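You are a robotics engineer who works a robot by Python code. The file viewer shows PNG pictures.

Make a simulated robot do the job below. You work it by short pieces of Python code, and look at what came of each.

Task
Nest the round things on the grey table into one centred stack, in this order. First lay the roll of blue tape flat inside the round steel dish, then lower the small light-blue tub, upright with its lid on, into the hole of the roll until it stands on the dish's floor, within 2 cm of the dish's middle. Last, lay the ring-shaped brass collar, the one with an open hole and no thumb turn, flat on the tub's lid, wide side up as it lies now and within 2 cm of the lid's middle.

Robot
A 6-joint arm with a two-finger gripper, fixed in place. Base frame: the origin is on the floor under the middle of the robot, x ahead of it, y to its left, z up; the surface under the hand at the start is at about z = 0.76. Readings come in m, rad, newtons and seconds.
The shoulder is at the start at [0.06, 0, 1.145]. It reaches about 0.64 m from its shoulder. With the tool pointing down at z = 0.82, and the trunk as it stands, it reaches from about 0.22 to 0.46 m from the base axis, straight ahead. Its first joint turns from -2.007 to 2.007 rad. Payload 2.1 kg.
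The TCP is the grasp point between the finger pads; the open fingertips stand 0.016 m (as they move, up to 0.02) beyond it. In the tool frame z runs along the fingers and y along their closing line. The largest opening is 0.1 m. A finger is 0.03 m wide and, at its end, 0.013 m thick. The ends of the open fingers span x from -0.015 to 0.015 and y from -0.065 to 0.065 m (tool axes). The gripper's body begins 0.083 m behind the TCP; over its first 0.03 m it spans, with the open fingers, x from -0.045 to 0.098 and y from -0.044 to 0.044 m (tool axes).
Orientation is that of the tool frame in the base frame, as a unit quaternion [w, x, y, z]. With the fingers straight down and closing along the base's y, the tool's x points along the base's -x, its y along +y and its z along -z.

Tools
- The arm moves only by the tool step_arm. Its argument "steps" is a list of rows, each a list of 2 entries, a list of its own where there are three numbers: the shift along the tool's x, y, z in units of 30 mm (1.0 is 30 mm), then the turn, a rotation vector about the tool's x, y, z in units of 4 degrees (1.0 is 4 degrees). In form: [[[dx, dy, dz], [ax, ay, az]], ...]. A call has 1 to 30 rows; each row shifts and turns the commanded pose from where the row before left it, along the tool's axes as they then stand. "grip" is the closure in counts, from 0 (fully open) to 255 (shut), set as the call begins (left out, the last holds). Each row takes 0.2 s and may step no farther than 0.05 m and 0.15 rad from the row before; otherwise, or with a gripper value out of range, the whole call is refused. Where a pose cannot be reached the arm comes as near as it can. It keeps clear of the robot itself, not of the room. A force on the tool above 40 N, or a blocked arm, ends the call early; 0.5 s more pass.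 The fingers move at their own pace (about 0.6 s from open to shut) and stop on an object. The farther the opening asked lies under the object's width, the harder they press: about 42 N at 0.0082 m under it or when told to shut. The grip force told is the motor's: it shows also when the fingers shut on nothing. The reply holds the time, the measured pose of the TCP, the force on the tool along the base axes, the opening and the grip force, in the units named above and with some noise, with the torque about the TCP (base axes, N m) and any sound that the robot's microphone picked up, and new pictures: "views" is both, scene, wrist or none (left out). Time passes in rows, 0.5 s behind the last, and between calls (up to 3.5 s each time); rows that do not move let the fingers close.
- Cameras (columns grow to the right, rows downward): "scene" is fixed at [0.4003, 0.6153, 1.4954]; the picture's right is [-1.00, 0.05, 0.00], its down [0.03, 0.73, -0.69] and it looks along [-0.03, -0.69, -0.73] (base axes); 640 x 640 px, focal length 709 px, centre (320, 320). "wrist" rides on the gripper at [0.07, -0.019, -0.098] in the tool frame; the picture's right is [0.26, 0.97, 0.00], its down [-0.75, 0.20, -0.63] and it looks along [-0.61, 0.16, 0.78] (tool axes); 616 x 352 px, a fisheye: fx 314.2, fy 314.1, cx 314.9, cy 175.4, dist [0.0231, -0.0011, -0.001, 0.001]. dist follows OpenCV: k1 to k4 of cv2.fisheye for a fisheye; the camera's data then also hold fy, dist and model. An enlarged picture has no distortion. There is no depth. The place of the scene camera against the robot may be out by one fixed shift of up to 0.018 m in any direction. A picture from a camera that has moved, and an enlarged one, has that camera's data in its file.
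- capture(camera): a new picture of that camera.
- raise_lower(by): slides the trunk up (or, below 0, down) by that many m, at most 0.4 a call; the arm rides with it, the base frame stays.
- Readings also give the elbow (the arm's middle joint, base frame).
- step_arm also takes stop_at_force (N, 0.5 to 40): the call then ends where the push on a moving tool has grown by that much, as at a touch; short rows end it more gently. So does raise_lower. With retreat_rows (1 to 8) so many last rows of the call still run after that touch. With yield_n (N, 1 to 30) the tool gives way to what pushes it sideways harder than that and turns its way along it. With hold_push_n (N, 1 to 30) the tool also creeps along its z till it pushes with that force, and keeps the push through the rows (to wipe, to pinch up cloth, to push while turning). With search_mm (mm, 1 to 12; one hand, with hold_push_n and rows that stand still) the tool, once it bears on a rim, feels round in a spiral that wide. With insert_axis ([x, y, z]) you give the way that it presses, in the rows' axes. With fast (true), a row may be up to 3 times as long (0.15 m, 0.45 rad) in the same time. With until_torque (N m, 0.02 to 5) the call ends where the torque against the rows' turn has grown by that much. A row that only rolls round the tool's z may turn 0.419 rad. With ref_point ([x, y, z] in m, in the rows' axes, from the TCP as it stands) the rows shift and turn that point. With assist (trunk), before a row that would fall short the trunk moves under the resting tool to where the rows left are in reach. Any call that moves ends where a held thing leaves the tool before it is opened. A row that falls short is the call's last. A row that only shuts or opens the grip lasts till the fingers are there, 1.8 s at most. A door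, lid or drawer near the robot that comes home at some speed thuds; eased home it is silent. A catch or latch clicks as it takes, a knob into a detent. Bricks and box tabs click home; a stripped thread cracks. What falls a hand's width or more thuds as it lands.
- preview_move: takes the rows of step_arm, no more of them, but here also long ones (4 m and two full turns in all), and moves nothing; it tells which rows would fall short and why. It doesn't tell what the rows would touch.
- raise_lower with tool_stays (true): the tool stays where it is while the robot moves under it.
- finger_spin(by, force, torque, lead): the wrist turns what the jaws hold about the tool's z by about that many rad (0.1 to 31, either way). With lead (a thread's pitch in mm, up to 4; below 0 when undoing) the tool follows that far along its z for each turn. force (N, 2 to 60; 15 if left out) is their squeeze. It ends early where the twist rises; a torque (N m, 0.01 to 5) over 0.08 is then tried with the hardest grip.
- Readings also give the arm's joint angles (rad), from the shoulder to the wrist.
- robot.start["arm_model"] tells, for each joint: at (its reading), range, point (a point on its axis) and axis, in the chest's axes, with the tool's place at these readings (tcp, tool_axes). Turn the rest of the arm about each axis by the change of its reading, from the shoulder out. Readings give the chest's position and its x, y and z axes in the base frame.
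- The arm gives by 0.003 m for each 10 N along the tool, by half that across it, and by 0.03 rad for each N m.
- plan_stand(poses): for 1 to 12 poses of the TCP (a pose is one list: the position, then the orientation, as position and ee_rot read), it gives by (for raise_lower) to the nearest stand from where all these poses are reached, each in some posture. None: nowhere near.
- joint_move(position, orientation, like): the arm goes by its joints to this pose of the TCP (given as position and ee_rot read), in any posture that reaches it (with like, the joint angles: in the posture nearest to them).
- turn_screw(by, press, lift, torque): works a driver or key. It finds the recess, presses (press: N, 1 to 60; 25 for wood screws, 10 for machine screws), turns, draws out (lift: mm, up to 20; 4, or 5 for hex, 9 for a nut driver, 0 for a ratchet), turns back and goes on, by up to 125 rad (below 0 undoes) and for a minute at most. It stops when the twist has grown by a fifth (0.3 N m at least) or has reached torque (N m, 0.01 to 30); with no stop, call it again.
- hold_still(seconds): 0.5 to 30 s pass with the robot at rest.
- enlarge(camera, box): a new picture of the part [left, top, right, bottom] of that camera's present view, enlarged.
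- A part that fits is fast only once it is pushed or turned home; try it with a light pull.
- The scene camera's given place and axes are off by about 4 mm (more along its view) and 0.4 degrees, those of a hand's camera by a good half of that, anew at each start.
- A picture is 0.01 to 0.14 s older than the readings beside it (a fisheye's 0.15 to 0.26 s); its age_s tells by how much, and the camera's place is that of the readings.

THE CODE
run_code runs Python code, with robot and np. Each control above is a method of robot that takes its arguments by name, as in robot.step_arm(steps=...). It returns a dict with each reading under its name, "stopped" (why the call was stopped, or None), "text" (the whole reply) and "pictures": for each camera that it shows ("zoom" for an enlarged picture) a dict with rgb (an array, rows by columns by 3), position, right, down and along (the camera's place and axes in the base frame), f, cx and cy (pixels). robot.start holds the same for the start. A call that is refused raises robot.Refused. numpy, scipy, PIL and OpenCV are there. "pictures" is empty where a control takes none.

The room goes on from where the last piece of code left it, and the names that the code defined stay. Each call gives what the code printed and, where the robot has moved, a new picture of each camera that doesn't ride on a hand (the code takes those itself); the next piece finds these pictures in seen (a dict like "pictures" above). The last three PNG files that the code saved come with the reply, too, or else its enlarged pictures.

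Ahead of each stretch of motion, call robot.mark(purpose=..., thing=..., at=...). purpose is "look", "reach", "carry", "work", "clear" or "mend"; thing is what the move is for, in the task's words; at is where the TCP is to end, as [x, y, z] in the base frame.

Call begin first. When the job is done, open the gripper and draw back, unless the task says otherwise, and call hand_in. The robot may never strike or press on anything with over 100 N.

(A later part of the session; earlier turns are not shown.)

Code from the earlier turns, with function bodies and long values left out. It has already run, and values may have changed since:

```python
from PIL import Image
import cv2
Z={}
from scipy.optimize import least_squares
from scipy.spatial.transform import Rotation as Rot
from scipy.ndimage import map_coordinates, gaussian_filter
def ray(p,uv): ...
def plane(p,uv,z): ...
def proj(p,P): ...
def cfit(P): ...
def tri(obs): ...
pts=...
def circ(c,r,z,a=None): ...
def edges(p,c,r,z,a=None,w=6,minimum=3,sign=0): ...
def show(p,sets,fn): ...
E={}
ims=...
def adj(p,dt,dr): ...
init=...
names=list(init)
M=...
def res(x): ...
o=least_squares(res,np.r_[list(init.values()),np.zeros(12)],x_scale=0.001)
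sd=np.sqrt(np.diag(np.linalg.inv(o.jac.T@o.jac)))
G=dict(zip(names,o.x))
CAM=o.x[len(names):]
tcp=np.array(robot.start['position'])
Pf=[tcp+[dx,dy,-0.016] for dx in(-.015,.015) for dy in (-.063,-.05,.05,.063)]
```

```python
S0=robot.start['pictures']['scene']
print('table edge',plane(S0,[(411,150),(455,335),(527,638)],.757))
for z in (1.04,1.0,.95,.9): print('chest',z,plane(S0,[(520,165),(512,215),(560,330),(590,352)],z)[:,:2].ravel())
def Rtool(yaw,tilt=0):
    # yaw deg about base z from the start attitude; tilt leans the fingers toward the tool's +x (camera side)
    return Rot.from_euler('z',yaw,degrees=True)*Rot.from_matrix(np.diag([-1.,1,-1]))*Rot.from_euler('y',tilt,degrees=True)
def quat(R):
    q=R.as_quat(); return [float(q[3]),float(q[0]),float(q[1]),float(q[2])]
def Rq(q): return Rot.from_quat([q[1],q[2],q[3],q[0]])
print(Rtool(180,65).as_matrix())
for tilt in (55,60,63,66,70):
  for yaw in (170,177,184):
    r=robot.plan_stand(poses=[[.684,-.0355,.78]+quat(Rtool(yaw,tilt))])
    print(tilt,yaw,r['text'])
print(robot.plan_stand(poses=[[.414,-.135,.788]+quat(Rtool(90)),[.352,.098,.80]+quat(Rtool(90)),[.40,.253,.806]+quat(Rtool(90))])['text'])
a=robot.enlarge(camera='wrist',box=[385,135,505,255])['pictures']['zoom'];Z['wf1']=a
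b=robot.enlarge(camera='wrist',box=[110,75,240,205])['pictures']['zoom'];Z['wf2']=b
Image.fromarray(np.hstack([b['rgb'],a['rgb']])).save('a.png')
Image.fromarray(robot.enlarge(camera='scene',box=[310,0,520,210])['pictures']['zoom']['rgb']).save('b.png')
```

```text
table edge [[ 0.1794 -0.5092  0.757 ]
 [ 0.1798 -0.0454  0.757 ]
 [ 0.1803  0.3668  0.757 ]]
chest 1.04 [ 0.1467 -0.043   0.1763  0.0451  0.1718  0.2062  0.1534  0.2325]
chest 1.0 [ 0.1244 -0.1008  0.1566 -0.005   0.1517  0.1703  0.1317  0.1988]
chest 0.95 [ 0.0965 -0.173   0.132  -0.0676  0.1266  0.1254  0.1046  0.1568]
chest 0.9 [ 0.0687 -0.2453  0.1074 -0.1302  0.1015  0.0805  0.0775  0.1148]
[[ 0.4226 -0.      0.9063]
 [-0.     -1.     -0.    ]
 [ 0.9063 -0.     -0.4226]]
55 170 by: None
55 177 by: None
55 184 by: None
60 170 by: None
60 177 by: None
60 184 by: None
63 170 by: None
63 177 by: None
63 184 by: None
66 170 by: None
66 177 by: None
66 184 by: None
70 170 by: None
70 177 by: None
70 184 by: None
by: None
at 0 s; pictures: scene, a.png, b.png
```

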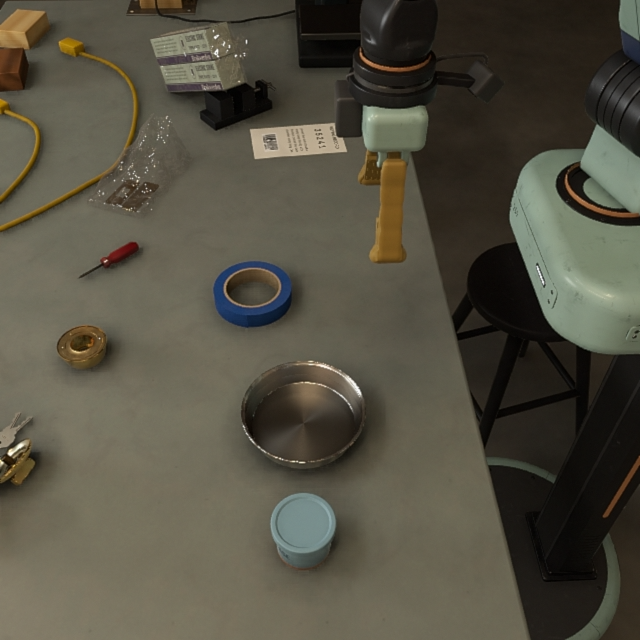

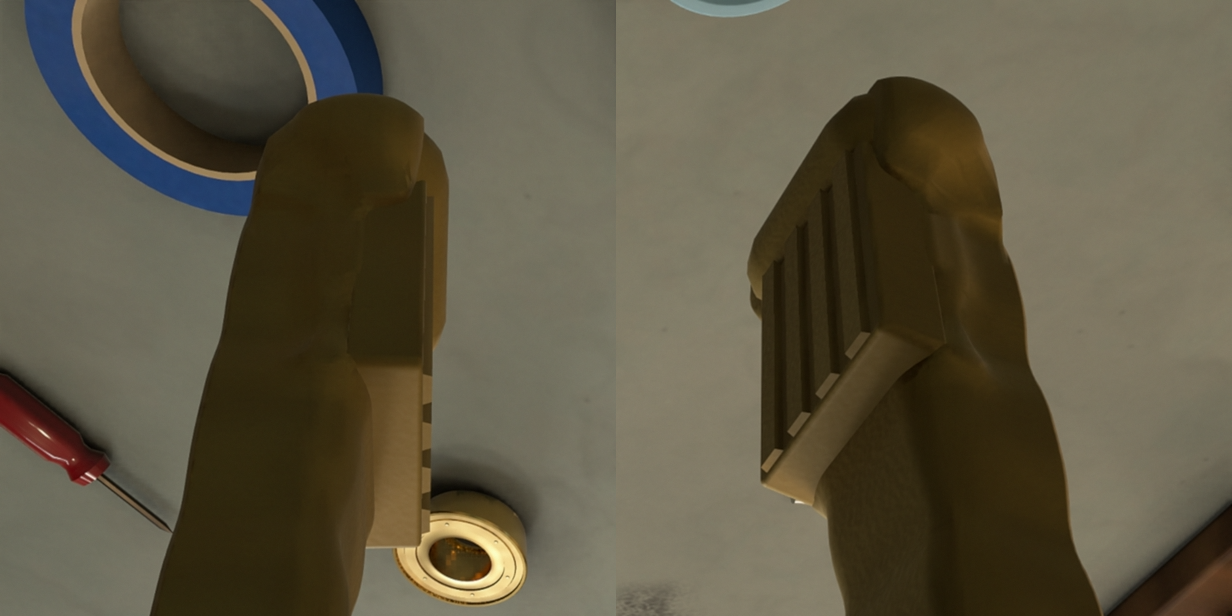

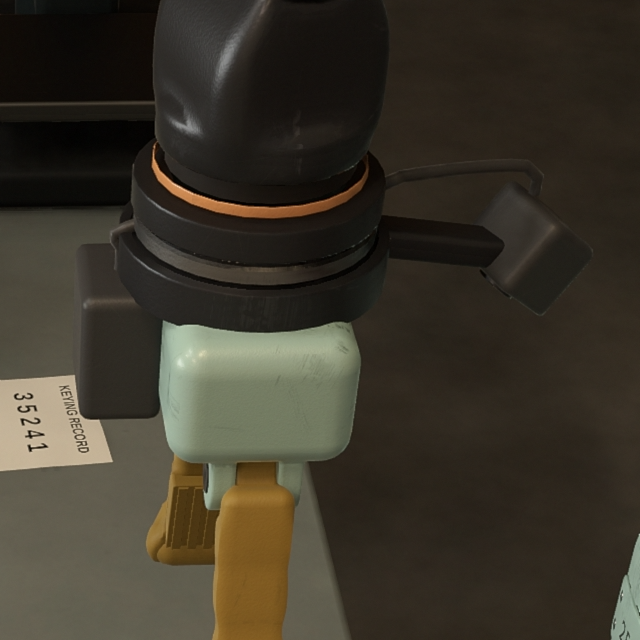

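```python
for P,R in [([.3206,.0886,1.0954],Rtool(0)),([.35,0,.82],Rtool(0)),([.414,-.135,.788],Rtool(90)),([.414,-.135,.788],Rtool(0)),([.352,.098,.80],Rtool(90)),([.40,.253,.806],Rtool(90)),([.40,.253,.806],Rtool(0)),([.4616,-.087,.788],Rtool(0))]:
    r=robot.plan_stand(poses=[P+quat(R)]); print(P,quat(R),r['text'])
def rowto(P0,R0,P1,R1):
    return [[float(v) for v in R0.inv().apply(np.array(P1)-P0)/0.03],[float(v) for v in (R0.inv()*R1).as_rotvec()/np.radians(4)]]
P0=np.array(robot.start['position']);R0=Rq(robot.start['ee_rot'])
for P,R in [([.414,-.135,.788],Rtool(90)),([.40,.253,.806],Rtool(90)),([.684,-.0355,.78],Rtool(170,65))]:
    print(robot.preview_move(steps=[rowto(P0,R0,P,R)]))
```

```text
[0.3206, 0.0886, 1.0954] [0.0, 0.0, 1.0, 0.0] by: 0.0
[0.35, 0, 0.82] [0.0, 0.0, 1.0, 0.0] by: 0.0
[0.414, -0.135, 0.788] [0.0, -0.7071067811865475, 0.7071067811865476, 0.0] by: -0.1
[0.414, -0.135, 0.788] [0.0, 0.0, 1.0, 0.0] by: -0.1
[0.352, 0.098, 0.8] [0.0, -0.7071067811865475, 0.7071067811865476, 0.0] by: 0.0
[0.4, 0.253, 0.806] [0.0, -0.7071067811865475, 0.7071067811865476, 0.0] by: None
[0.4, 0.253, 0.806] [0.0, 0.0, 1.0, 0.0] by: None
[0.4616, -0.087, 0.788] [0.0, 0.0, 1.0, 0.0] by: None
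{'stopped': None, 'text': 'every row is in reach', 'every row is in reach': '', 'pictures': {}}
{'stopped': None, 'text': 'would fall short: row 1 (row 1: the arm is stretched; short by 0.024 m and 0.105 rad; the last pose is in reach with the trunk moved by -0.1 m; with assist the robot looks for a place from which the rows are in reach)', 'would fall short': 'row 1 (row 1: the arm is stretched; short by 0.024 m and 0.105 rad; the last pose is in reach with the trunk moved by -0.1 m; with assist the robot looks for a place from which the rows are in reach)', 'pictures': {}}
{'stopped': None, 'text': 'would fall short: row 1 (row 1: the arm is stretched; short by 0.132 m and 0.785 rad; no clear posture reaches the last pose from here; with assist the robot looks for a place from which the rows are in reach)', 'would fall short': 'row 1 (row 1: the arm is stretched; short by 0.132 m and 0.785 rad; no clear posture reaches the last pose from here; with assist the robot looks for a place from which the rows are in reach)', 'pictures': {}}
at 0 s; pictures: scene
```

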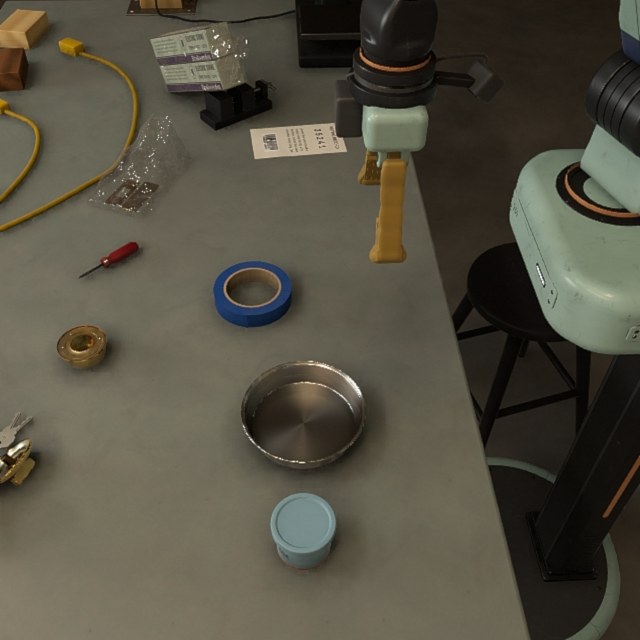

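```python
AM=robot.start['arm_model']
q_at=np.array(AM['at']);AX=np.array(AM['axis']);PT=np.array(AM['point']);RG=np.array(AM['range'])
J=[0,1,3,4,5,6]
def fk(q,cz=1.1444,full=False):
    R=np.eye(3);t=np.zeros(3);ps=[]
    for i in J:
        ps.append(R@PT[i]+t+[0,0,cz])
        Ri=Rot.from_rotvec(AX[i]/np.linalg.norm(AX[i])*(q[i]-q_at[i])).as_matrix()
        t=t+R@(PT[i]-Ri@PT[i]);R=R@Ri
    P=R@np.array(AM['tcp'])+t+[0,0,cz]; Rt=Rot.from_matrix(R@np.array(AM['tool_axes']).T)
    return (P,Rt,ps) if full else (P,Rt)
def ik(P,R,cz,q0):
    def f(x):
        q=np.zeros(7);q[J]=x;p,r=fk(q,cz)
        return np.r_[p-P,0.2*(r*R.inv()).as_rotvec()]
    lo=RG[J,0].copy();lo[2]=0.149
    o=least_squares(f,np.clip(np.array(q0)[J],lo+1e-3,RG[J,1]-1e-3),bounds=(lo,RG[J,1]))
    q=np.zeros(7);q[J]=o.x
    return q,np.linalg.norm(o.fun)
for tilt in (55,60,65,70):
    for cz in (.95,.9,.87,.84):
        q,e=ik(np.array([.684,-.0355,.78]),Rtool(172,tilt),cz,[0,1.4,0,.5,-.2,.4,-2.9]);print(tilt,cz,q,round(e,4))
# probe reach: same pose relative to the chest
for tilt in (50,60,65,70):
    z=1.1444-0.22*np.cos(np.radians(tilt))
    for x in np.arange(.62,.70,.005):
        mid=[.45,-.03,1.08]
        r=robot.preview_move(steps=[rowto(P0,R0,mid,Rtool(165,30)),rowto(np.array(mid),Rtool(165,30),[x,-.0355,z],Rtool(171,tilt))])
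        if 'every' not in r['text']: print(tilt,round(x,3),r['text']);break
```

```text
55 0.95 [ 0.0269  1.5521  0.      0.2842 -0.2768  0.3145 -2.8171] 0.0209
55 0.9 [ 0.0261  1.4394  0.      0.2843 -0.2126  0.4235 -2.8863] 0.0182
55 0.87 [ 0.026   1.3733  0.      0.2842 -0.1883  0.4833 -2.9139] 0.0189
55 0.84 [ 0.0261  1.3092  0.      0.2842 -0.1701  0.5373 -2.9354] 0.0212
60 0.95 [ 0.0235  1.583   0.      0.2842 -0.4347  0.2254 -2.661 ] 0.0141
60 0.9 [ 0.0224  1.4673  0.      0.2842 -0.298   0.3375 -2.8031] 0.01
60 0.87 [ 0.0223  1.399   0.      0.2842 -0.2525  0.4011 -2.8521] 0.01
60 0.84 [ 0.0225  1.3327  0.      0.2842 -0.2207  0.4592 -2.8876] 0.0118
65 0.95 [ 0.0203  1.6186  0.      0.2842 -0.8271  0.1409 -2.2702] 0.0088
65 0.9 [ 0.0186  1.5003  0.      0.2843 -0.462   0.2448 -2.6411] 0.0029
65 0.87 [ 0.0184  1.4296  0.      0.2843 -0.3634  0.3109 -2.7434] 0.0021
65 0.84 [ 0.0186  1.3606  0.      0.2843 -0.3013  0.373  -2.8096] 0.0032
70 0.95 [ 0.0175  1.6586  0.      0.2842 -1.7833  0.1141 -1.3157] 0.0055
70 0.9 [ 0.0158  1.4348  0.      0.5051 -1.7187  0.1178 -1.3795] 0.0
70 0.87 [ 0.0157  1.3265  0.      0.5825 -1.4564  0.1173 -1.6436] 0.0
70 0.84 [ 0.0157  1.2552  0.      0.582  -0.942   0.1442 -2.1623] 0.0
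50 0.655 would fall short: row 2 (row 2: the arm is stretched; short by 0.006 m and 0.0 rad; no clear posture reaches the last pose from here; with assist the robot looks for a place from which the rows are in reach)
60 0.675 would fall short: row 2 (row 2: the arm is stretched; short by 0.004 m and 0.0 rad; no clear posture reaches the last pose from here; with assist the robot looks for a place from which the rows are in reach)
65 0.685 would fall short: row 2 (row 2: the arm is stretched; short by 0.006 m and 0.017 rad; no clear posture reaches the last pose from here; with assist the robot looks for a place from which the rows are in reach)
70 0.69 would fall short: row 2 (row 2: the arm is stretched; short by 0.006 m and 0.017 rad; no clear posture reaches the last pose from here; with assist the robot looks for a place from which the rows are in reach)
at 0 s; pictures: scene
```

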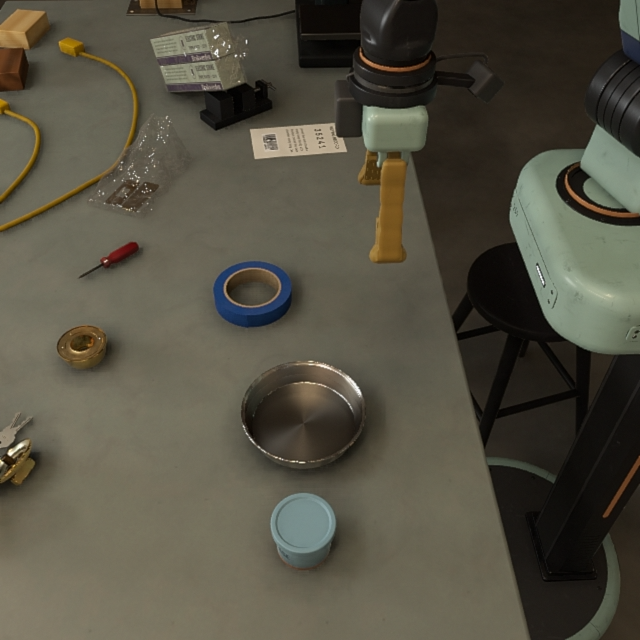

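```python
def toolplane(p,uv,P,R,axis,val):
    o=R.inv().apply(p['position']-P); d=R.inv().apply(ray(p,uv))
    return o+d*((val-o[axis])/d[:,axis])[:,None]
print(toolplane(Z['wf1'],[(147,275),(234,150),(146,465),(243,333),(134,262),(140,235),(238,98),(258,110)],P0,R0,1,.05))
print(toolplane(Z['fing'],[(255,96),(245,196),(320,197),(250,222),(320,222)],P0,R0,1,-.05))
print(toolplane(adj(Z['fing'],CAM[:3],CAM[3:6]),[(255,96),(245,196),(320,197),(250,222),(320,222)],P0,R0,1,-.05))
print('outer profile',toolplane(Z['wf2'],[(365,94),(310,103),(268,142),(256,180),(240,235),(220,350),(190,460),(165,560)],P0,R0,0,.011))
print('inner',toolplane(Z['wf2'],[(422,115),(418,180),(421,362),(350,358),(370,400),(365,550)],P0,R0,0,.011))
Image.fromarray(Z['wf1']['rgb']).resize((1232,1232)).point(lambda v:min(255,int(v*1.8))).save('a.png')
```

```text
[[-0.0061  0.05    0.0056]
 [ 0.0115  0.05    0.0047]
 [-0.0163  0.05   -0.012 ]
 [ 0.0028  0.05   -0.012 ]
 [-0.0073  0.05    0.0089]
 [-0.0049  0.05    0.0107]
 [ 0.0149  0.05    0.0088]
 [ 0.0162  0.05    0.0049]]
[[-0.0081 -0.05   -0.012 ]
 [-0.0089 -0.05    0.0114]
 [ 0.0062 -0.05    0.0121]
 [-0.0076 -0.05    0.0177]
 [ 0.0065 -0.05    0.0182]]
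[[-0.009  -0.05   -0.0156]
 [-0.0096 -0.05    0.0076]
 [ 0.0054 -0.05    0.0083]
 [-0.0083 -0.05    0.0139]
 [ 0.0058 -0.05    0.0143]]
outer profile [[ 0.011  -0.0621  0.0233]
 [ 0.011  -0.0658  0.0182]
 [ 0.011  -0.0659  0.0083]
 [ 0.011  -0.064   0.0009]
 [ 0.011  -0.0614 -0.0086]
 [ 0.011  -0.056  -0.0245]
 [ 0.011  -0.0526 -0.0368]
 [ 0.011  -0.05   -0.0459]]
inner [[ 0.011  -0.0556  0.0216]
 [ 0.011  -0.0516  0.0077]
 [ 0.011  -0.0424 -0.0209]
 [ 0.011  -0.0474 -0.0222]
 [ 0.011  -0.0443 -0.0268]
 [ 0.011  -0.0393 -0.0421]]
at 0 s; pictures: a.png
```

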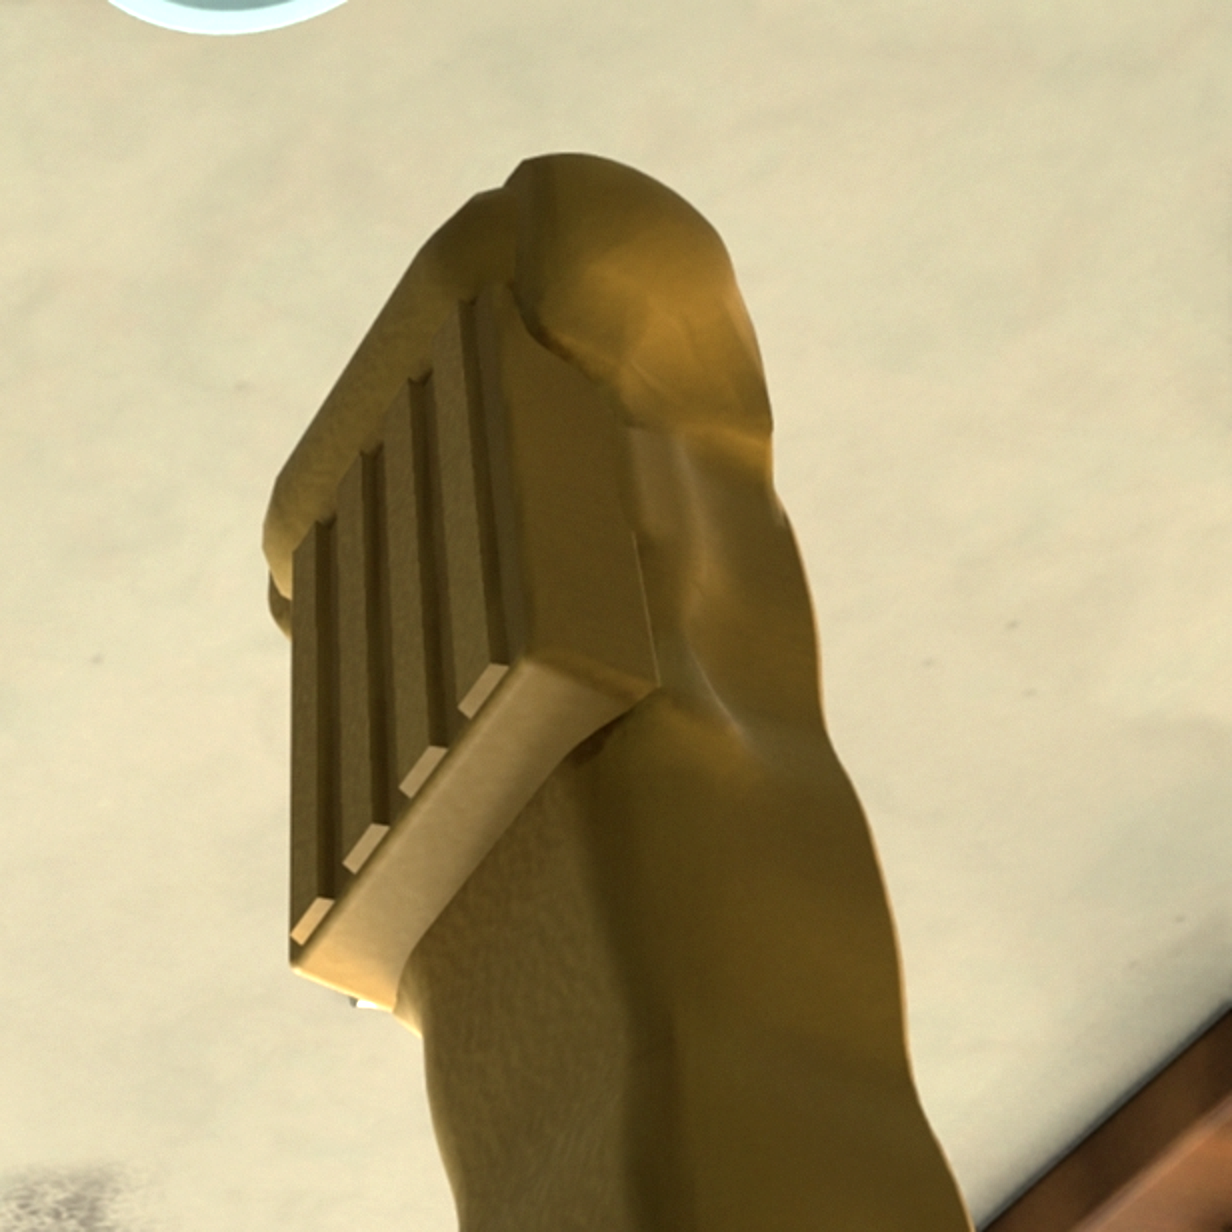

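```python
from scipy.spatial.transform import Slerp
from math import comb
ST=dict(P=P0.copy(),R=R0,last=robot.start)
def bez(C,t):
    C=np.array(C,float);n=len(C)-1
    return sum(comb(n,i)*((1-t)**(n-i)*t**i)[:,None]*C[i] for i in range(n+1))
def ease(n,a=0.3):
    t=(np.arange(n)+.5)/n; v=np.minimum(1,np.minimum(t,1-t)/a) if a>0 else np.ones(n)
    return np.cumsum(v)/v.sum()
def curve(ctrl,R1,n,rspan=(0,1),P=None,R=None,a=0.3):
    P=ST['P'] if P is None else P; R=ST['R'] if R is None else R
    t=np.linspace(0,1,600);B=bez([P]+list(ctrl),t);L=np.r_[0,np.cumsum(np.linalg.norm(np.diff(B,axis=0),axis=1))]
    s=ease(n,a);Ps=np.stack([np.interp(s*L[-1],L,B[:,k]) for k in range(3)],1)
    u=np.clip((s-rspan[0])/(rspan[1]-rspan[0]),0,1)
    Rs=Slerp([0,1],Rot.concatenate([R,R1]))(u)
    return [(Ps[i],Rs[i]) for i in range(n)]
def rows(poses):
    P,R=ST['P'],ST['R'];out=[]
    for p,r in poses: out.append(rowto(P,R,p,r));P,R=np.array(p),r
    return out
def check(poses):
    rw=rows(poses)
    print('rows',len(rw),'max step',round(max(np.linalg.norm(r[0]) for r in rw)*.03,4),round(max(np.linalg.norm(r[1]) for r in rw)*np.radians(4),3))
    t=robot.preview_move(steps=rw)['text'];print(t);return 'every row' in t
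def go(poses,**kw):
    r=robot.step_arm(steps=rows(poses),**kw);print(r['text'])
    P,R=np.array(r['position']),Rq(r['ee_rot'])
    print('err',P-poses[-1][0],(R*poses[-1][1].inv()).as_rotvec())
    if r['stopped']: ST.update(P=P,R=R)
    else: ST.update(P=np.array(poses[-1][0]),R=poses[-1][1])
    ST['last']=r;return r
T=np.array([.414,-.1346,.835])
ps=curve([[.39,-.06,1.03],[T[0],T[1],.92],T],Rtool(90),17,rspan=(0,.95))
if check(ps):
    robot.mark(purpose='reach',thing='roll of blue tape',at=[.414,-.1346,.786])
    r=go(ps,grip=140,views='wrist')
    W1=robot.capture(camera='wrist')['pictures']['wrist'];Image.fromarray(W1['rgb']).resize((1232,704)).save('a.png')
```

```text
rows 17 max step 0.0315 0.139
every row is in reach
time_s: 3.7
position: [0.4142, -0.1341, 0.8339]
ee_rot: [-0.002, -0.707, 0.707, 0.001]
ft_force: [0.5, -0.5, 1.4]
moment: [-0.01, 0.04, -0.02]
grip_width: 0.0457
gripper_force: 0.0
joint angles: [0.365, 1.279, 0.0, 1.093, 0.0, 0.771, -1.936]
elbow: [0.263, -0.0763, 1.1824]
joints allow a turn about the tool's z of: [4.887, -1.047]
trunk travel left (down, up): [-0.78, 0.21]
chest position: [-0.0007, -0.0002, 1.1444]
chest axes: [[1.0, 0.0, 0.0], [0.0, 1.0, -0.0001], [0.0, 0.0001, 1.0]]
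err [ 0.0002  0.0005 -0.0011] [-0.0014  0.0042  0.    ]
at 4 s; pictures: scene, a.png
```

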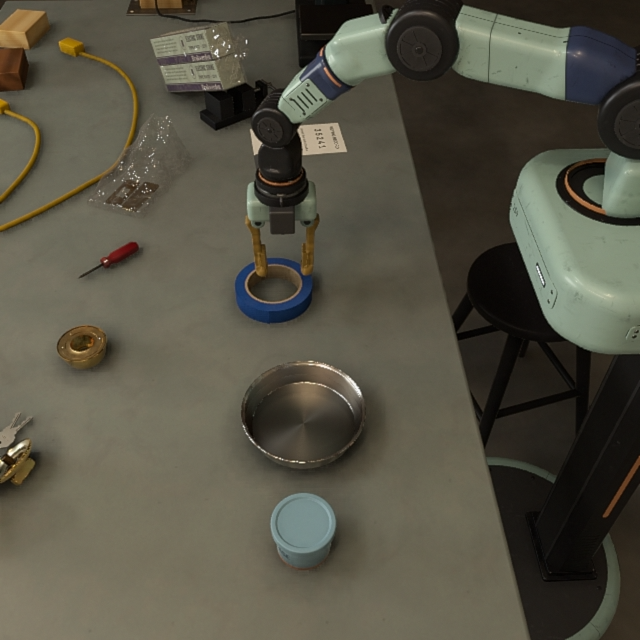

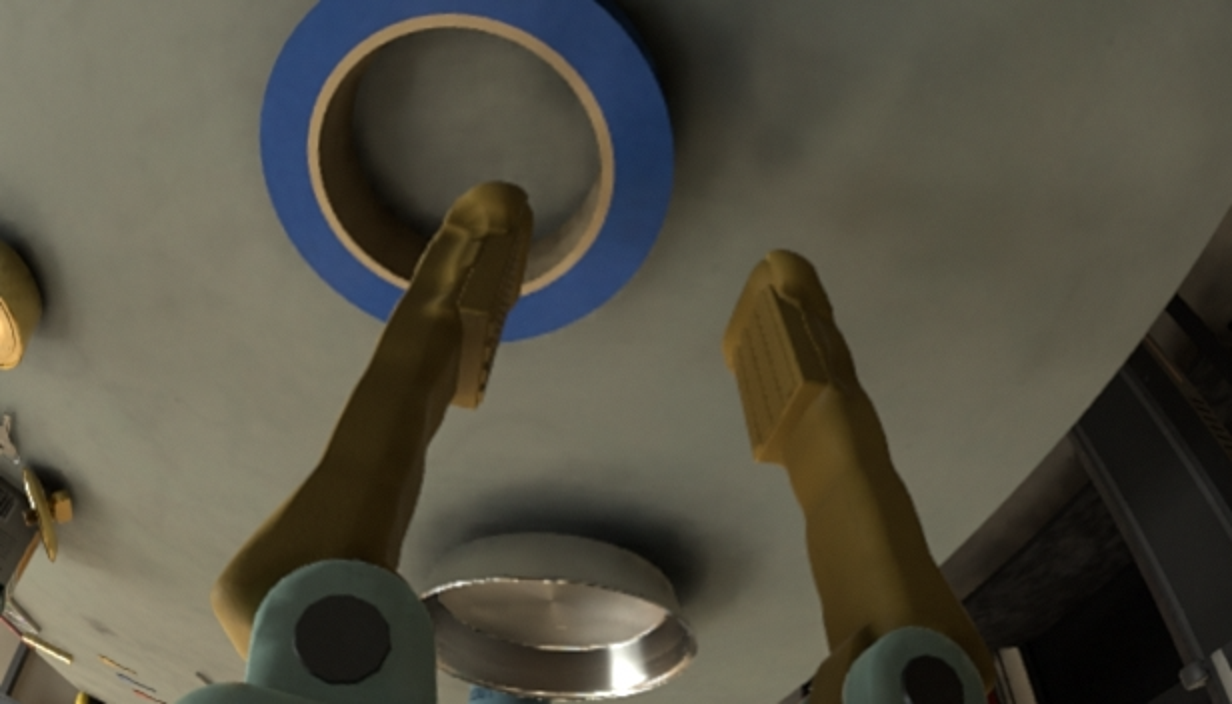

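```python
for n,c,b in [('tapeB','scene',[218,220,328,330]),('wtapeB','wrist',[120,0,350,200]),('wdishB','wrist',[200,240,360,352]),('dishB','scene',[230,340,380,490]),('tubB','scene',[250,475,360,585]),('collarB','scene',[42,308,122,388]),('wcollarB','wrist',[0,110,50,200])]:
    try:
        Z[n]=robot.enlarge(camera=c,box=b)['pictures']['zoom']
    except Exception as e: print(n,e)
Image.fromarray(Z['tapeB']['rgb']).save('a.png')
Image.fromarray(np.hstack([Z[n]['rgb'] for n in ('wtapeB','wdishB','wcollarB') if n in Z])).save('b.png')
d=np.abs(seen['scene']['rgb'].astype(int)-S0['rgb']).max(2)
Image.fromarray(np.clip(d*4,0,255).astype('uint8')).save('c.png')
```

```text
at 4 s; pictures: a.png, b.png, c.png
```

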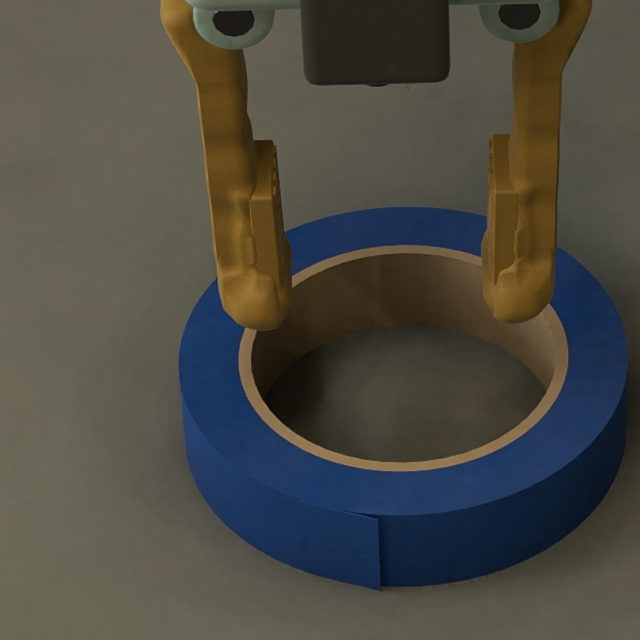

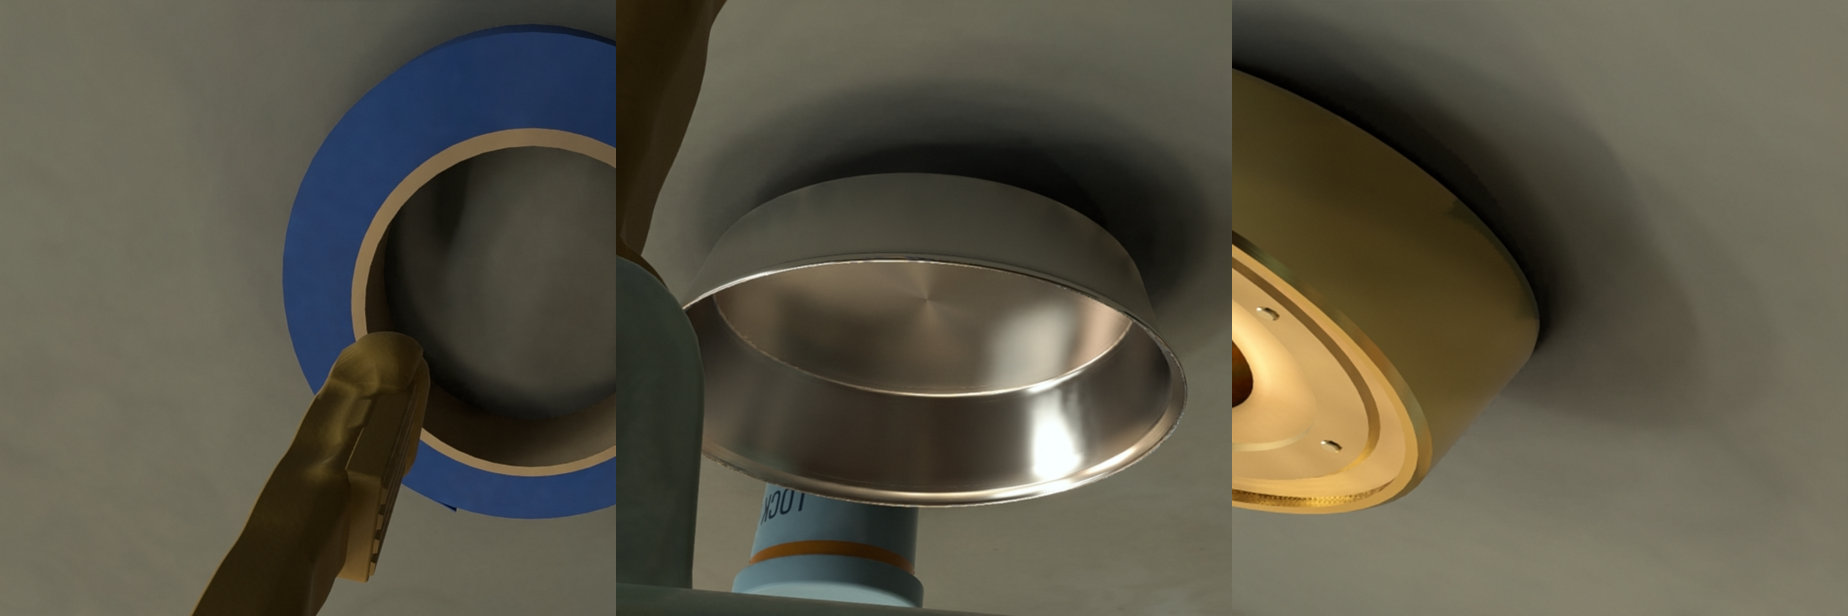

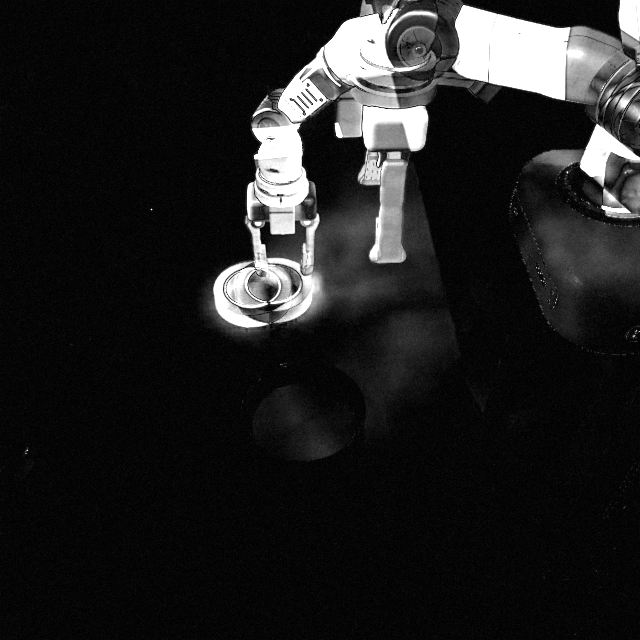

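```python
def bluebox(p):
    im=p['rgb'].astype(int);m=(im[...,2]>im[...,0]+25)&(im[...,2]>im[...,1]+12)
    m[:235]=0;m[480:]=0;m[:,420:]=0
    v,u=np.nonzero(m);return u.min(),u.max(),v.min(),v.max(),u.mean().round(2),v.mean().round(2)
print(bluebox(S0),bluebox(seen['scene']))
print(bluebox(robot.capture(camera='scene')['pictures']['scene']))
r=robot.hold_still(seconds=0.5);print(r['text'])
S1=robot.capture(camera='scene')['pictures']['scene'];print(bluebox(S1))
W1=robot.capture(camera='wrist')['pictures']['wrist'];Image.fromarray(W1['rgb']).resize((1232,704)).save('a.png')
Z['wtapeB']=robot.enlarge(camera='wrist',box=[190,0,430,200])['pictures']['zoom'];Image.fromarray(Z['wtapeB']['rgb']).save('b.png')
Z['tapeB']=robot.enlarge(camera='scene',box=[230,220,340,330])['pictures']['zoom'];Image.fromarray(Z['tapeB']['rgb']).save('c.png')
```

```text
(np.int64(213), np.int64(290), np.int64(261), np.int64(326), np.float64(251.18), np.float64(298.23)) (np.int64(235), np.int64(311), np.int64(258), np.int64(322), np.float64(271.3), np.float64(297.18))
(np.int64(249), np.int64(325), np.int64(256), np.int64(319), np.float64(285.97), np.float64(295.63))
time_s: 4.7
position: [0.4142, -0.134, 0.8338]
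ee_rot: [-0.001, -0.707, 0.707, 0.001]
ft_force: [0.7, 0.2, 0.9]
mean force: [0.14, -0.08, 0.29]
moment: [0.02, -0.02, 0.0]
grip_width: 0.0457
gripper_force: 0.2
joint angles: [0.365, 1.278, 0.0, 1.098, -0.002, 0.766, -1.934]
elbow: [0.263, -0.0763, 1.1824]
trunk travel left (down, up): [-0.78, 0.21]
chest position: [-0.0006, -0.0002, 1.1444]
chest axes: [[1.0, 0.0, 0.0], [0.0, 1.0, -0.0001], [0.0, 0.0001, 1.0]]
(np.int64(252), np.int64(328), np.int64(255), np.int64(319), np.float64(289.7), np.float64(294.62))
at 5 s; pictures: scene, a.png, b.png, c.png
```

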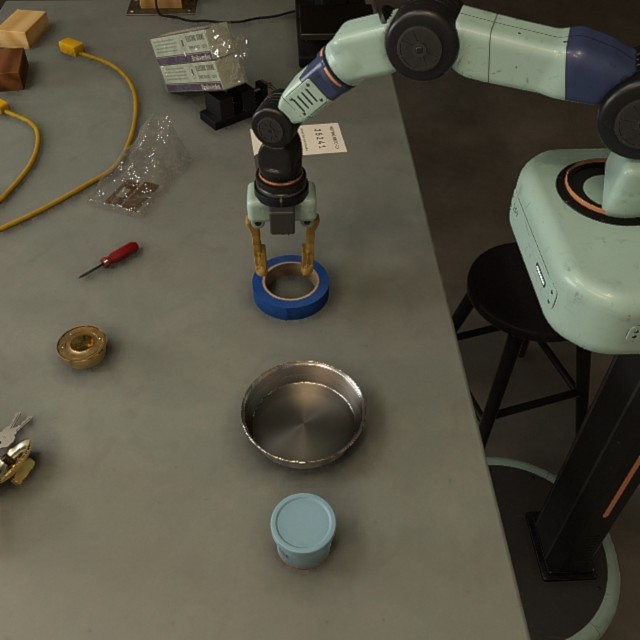

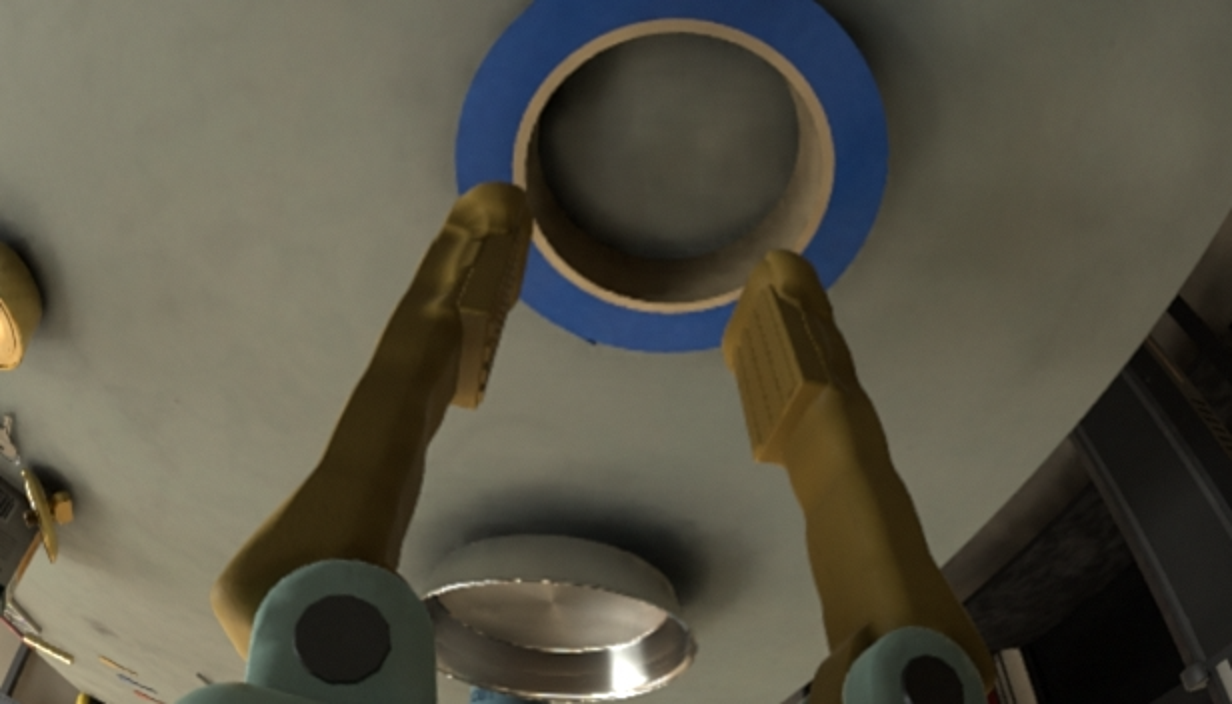

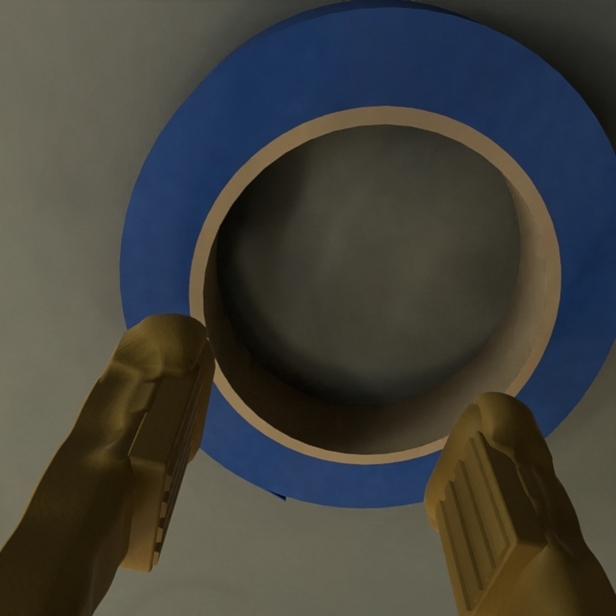

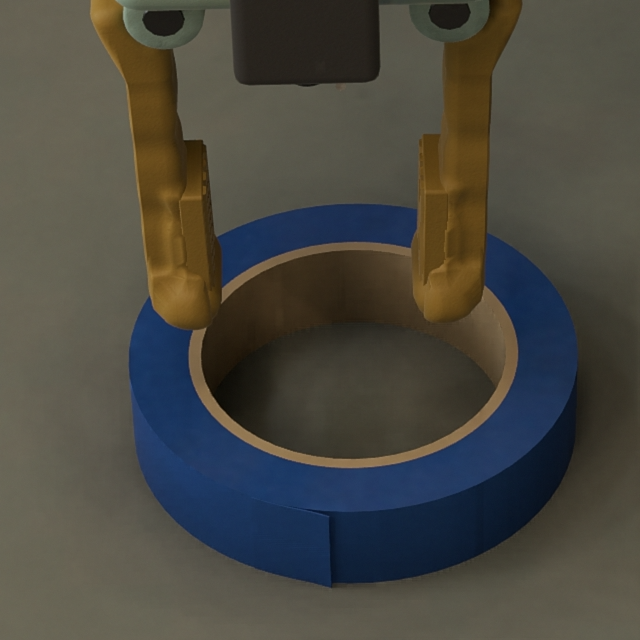

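```python
print(bluebox(robot.capture(camera='scene')['pictures']['scene']))
Z['wdishB']=robot.enlarge(camera='wrist',box=[200,240,360,352])['pictures']['zoom']
Z['wcollarB']=robot.enlarge(camera='wrist',box=[0,110,50,200])['pictures']['zoom']
def addE(k,uv,z,arc=False,ws=(6,3),tol=0.0005):
    p=Z[k[0]];f=cfit(plane(p,uv,z));a=None
    if arc:
        P=plane(p,uv,z); an=np.arctan2(P[:,1]-f[1],P[:,0]-f[0]); m=np.angle(np.exp(1j*an).sum()); d=np.angle(np.exp(1j*(an-m)))
        a=m+np.linspace(d.min(),d.max(),40)
    for w in ws:
        e=edges(p,f[:2],f[2],z,a,w=w,minimum=1.0); f=cfit(plane(p,e,z))
    P=plane(p,e,z); rs=np.abs(np.linalg.norm(P[:,:2]-f[:2],axis=1)-f[2]);E[k]=e[rs<tol];print(k,f,len(E[k]));return f
addE(('tapeB','outer top'),[(129,360),(355,204),(578,355),(340,512)],.782)
addE(('tapeB','inner top'),[(202,355),(355,250),(506,352),(350,458)],.782)
addE(('tapeB','outer bot'),[(360,582),(200,540),(500,541),(270,572)],.757,True)
addE(('wtapeB','inner top'),[(204,290),(385,124),(546,280),(370,454)],.782)
addE(('wtapeB','outer top'),[(120,265),(390,7),(370,508),(190,96)],.782)
addE(('wdishB','rim'),[(290,257),(572,395),(330,506),(90,459),(90,293),(480,296)],.798)
addE(('wdishB','floor'),[(100,303),(200,375),(325,396),(440,379),(515,325)],.769,True)
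addE(('wcollarB','top'),[(3,229),(100,311),(178,411),(190,480),(90,514)],.781,True)
addE(('wcollarB','bot'),[(3,68),(100,114),(200,177),(275,249),(305,310)],.757,True)
Image.fromarray(np.hstack([cv2.resize(show(Z[n],[E[k] for k in E if k[0]==n],None),(480,480),interpolation=cv2.INTER_AREA) for n in ['tapeB','wtapeB','wdishB','wcollarB']])).save('a.png')
def wadj(p,c):
    A=np.stack([p['right'],p['down'],p['along']],1);return adj(p,A@c[6:9],A@c[9:12])
init2=dict(G,tapeB_x=.408,tapeB_y=-.145);names=list(init2)
def res(x):
    d=dict(zip(names,x)); c=x[len(names):]; out=[]
    def cam(n):
        if n[0]!='w': return adj(Z[n],c[0:3],c[3:6])
        k=12 if 'B' in n else 15
        return adj(wadj(Z[n],c),np.zeros(3),c[k:k+3])
    for (n,l),e in E.items():
        o=n.lstrip('w').rstrip('0123456789B')
        if (o,l) not in M: continue
        p=cam(n); r,z=M[(o,l)]
        if 'tapeB' in n:o='tapeB'
        P=plane(p,e,d[z]); out.append((np.hypot(P[:,0]-d[o+'_x'],P[:,1]-d[o+'_y'])-d[r])/np.linalg.norm(P-p['position'],axis=1)/(0.002 if n[0]=='w' and 'B' in n else 0.001))
    C=np.array([d['dish_x'],d['dish_y'],d['dish_zf']])
    for n,uv in [('dish',(315,354)),('wdish',(309,316)),('wdishB',(312,300))]:
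        out.append((proj(cam(n),C)[0]-uv)/Z[n]['f']/0.001)
    out+= [c[0:3]/0.01,c[3:6]/0.005,c[6:9]/0.002,c[9:12]/0.003,c[12:18]/0.001]
    return np.concatenate(out)
o=least_squares(res,np.r_[list(init2.values()),np.zeros(18)],x_scale=0.001)
sd=np.sqrt(np.diag(np.linalg.inv(o.jac.T@o.jac)))
for n,v,s in zip(names,o.x,sd): print(n,round(v,4),round(s,4))
print(o.x[len(names):],np.std(o.fun))
G=dict(zip(names,o.x)); CAM=o.x[len(names):]
```

```text
(np.int64(252), np.int64(328), np.int64(255), np.int64(319), np.float64(289.64), np.float64(294.68))
('tapeB', 'outer top') [ 0.4083 -0.1411  0.0563  0.0003] 83
('tapeB', 'inner top') [ 0.4082 -0.1412  0.0382  0.0002] 77
('tapeB', 'outer bot') [ 0.4082 -0.1408  0.0561  0.0001] 37
('wtapeB', 'inner top') [ 0.4048 -0.1458  0.039   0.0001] 83
('wtapeB', 'outer top') [ 0.4049 -0.1458  0.0575  0.0001] 59
('wdishB', 'rim') [0.3941 0.1059 0.0769 0.0006] 38
('wdishB', 'floor') [0.3947 0.1032 0.0655 0.0003] 32
('wcollarB', 'top') [ 0.6985 -0.034   0.0365  0.0002] 27
('wcollarB', 'bot') [ 0.6948 -0.0324  0.0266  0.    ] 40
zt 0.7617 0.002
tape_x 0.4614 0.0005
tape_y -0.1335 0.0004
tape_ro 0.0559 0.0001
tape_ri 0.0379 0.0001
tape_z 0.7866 0.002
dish_x 0.3953 0.0004
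dish_y 0.097 0.0003
dish_rr 0.0743 0.0001
dish_zr 0.8032 0.002
dish_rf 0.0631 0.0001
dish_zf 0.7742 0.002
tub_x 0.4005 0.0006
tub_y 0.25 0.0003
tub_rl 0.0339 0.0001
tub_zl 0.813 0.002
tub_ri 0.0292 0.0001
tub_zi 0.8135 0.002
tub_rb 0.0285 0.0001
collar_x 0.6861 0.0005
collar_y -0.0355 0.0006
collar_rt 0.0318 0.0001
collar_zt 0.7857 0.002
collar_rh 0.0152 0.0001
collar_zh 0.7853 0.002
collar_rb 0.0249 0.0002
tapeB_x 0.406 0.0005
tapeB_y -0.1452 0.0005
[ 0.0065 -0.0086 -0.0035 -0.0026  0.0092 -0.0027 -0.0015  0.0016  0.0011 -0.0016  0.0031  0.0012 -0.0005  0.0001  0.0006  0.0003 -0.0006 -0.0005] 0.360725346812
at 5 s; pictures: a.png
```

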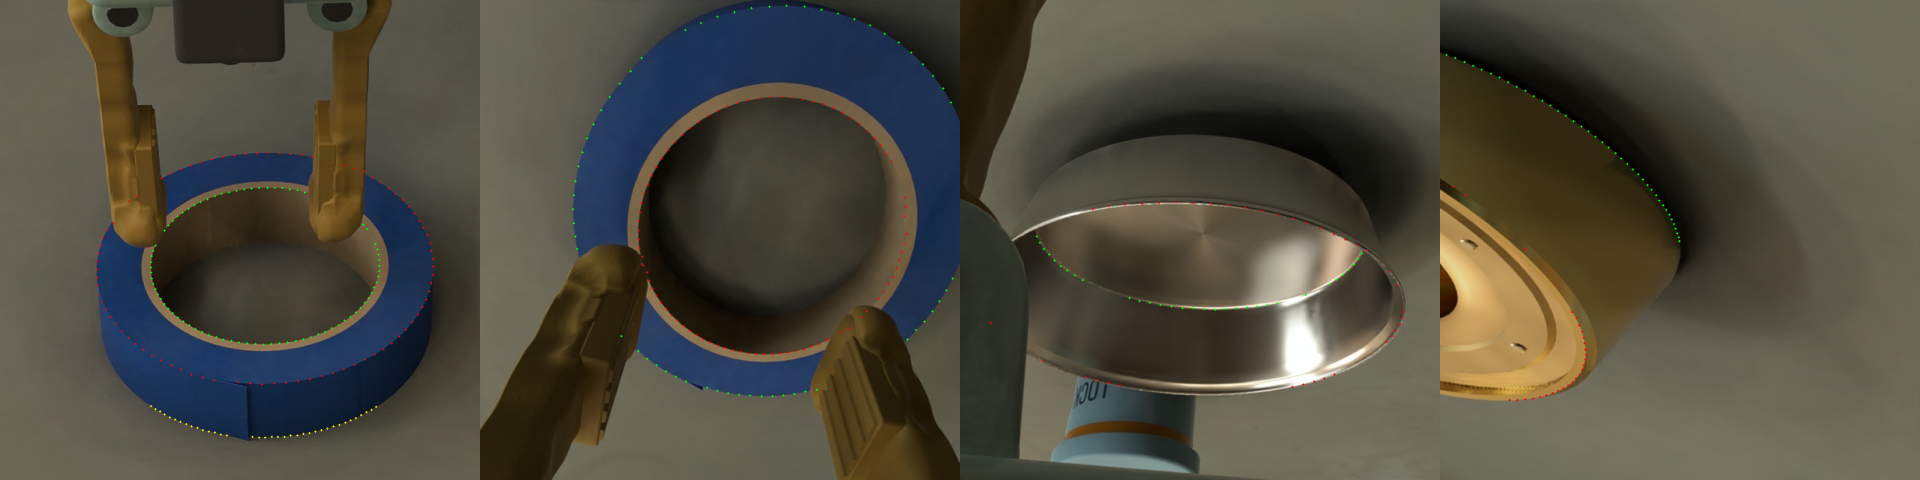

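```python
T=np.array([.359,-.1455,.7935])
ps=curve([[T[0],T[1],.838],[T[0],T[1],.83],T],Rtool(90),8)
if check(ps):
    robot.mark(purpose='reach',thing='roll of blue tape',at=T.tolist())
    r=go(ps)
    bb=bluebox(robot.capture(camera='scene')['pictures']['scene']);print(bb)
    if not r['stopped'] and abs(bb[0]-252)<=1 and abs(bb[3]-319)<=1:
        r=go([(ST['P'],ST['R'])],grip=255)
    Z['tapeC']=robot.enlarge(camera='scene',box=[245,220,355,330])['pictures']['zoom'];Image.fromarray(Z['tapeC']['rgb']).save('c.png')
    W2=robot.capture(camera='wrist')['pictures']['wrist'];Image.fromarray(W2['rgb']).resize((1232,704)).save('a.png')
```

```text
rows 8 max step 0.0155 0.0
every row is in reach
time_s: 6.6
position: [0.3588, -0.1446, 0.7916]
ee_rot: [-0.001, -0.707, 0.707, 0.001]
ft_force: [-0.4, 0.0, 0.4]
moment: [-0.02, 0.0, 0.01]
grip_width: 0.0457
gripper_force: 0.1
joint angles: [0.452, 1.269, 0.0, 1.419, -0.002, 0.456, -2.021]
elbow: [0.2546, -0.0951, 1.1776]
joints allow a turn about the tool's z of: [5.061, -0.873]
trunk travel left (down, up): [-0.78, 0.21]
chest position: [-0.0006, -0.0002, 1.1444]
chest axes: [[1.0, 0.0, 0.0], [0.0, 1.0, 0.0], [0.0, 0.0, 1.0]]
err [-0.0002  0.0009 -0.0019] [0.     0.0028 0.    ]
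(np.int64(252), np.int64(328), np.int64(255), np.int64(319), np.float64(288.54), np.float64(292.76))
time_s: 7.6
position: [0.3589, -0.145, 0.7915]
ee_rot: [0.0, -0.706, 0.708, -0.001]
ft_force: [-0.5, 0.7, -0.3]
mean force: [-0.21, 0.01, 0.1]
moment: [-0.02, 0.0, -0.01]
grip_width: 0.0181
gripper_force: 41.5
joint angles: [0.452, 1.271, 0.0, 1.419, -0.002, 0.454, -2.021]
elbow: [0.2546, -0.0951, 1.1776]
joints allow a turn about the tool's z of: [5.061, -0.873]
trunk travel left (down, up): [-0.78, 0.21]
chest position: [-0.0007, -0.0003, 1.1444]
chest axes: [[1.0, 0.0, 0.0], [0.0, 1.0, 0.0], [0.0, 0.0, 1.0]]
err [-0.0001  0.0005 -0.002 ] [-0.0014 -0.0014 -0.0028]
at 8 s; pictures: scene, c.png, a.png
```

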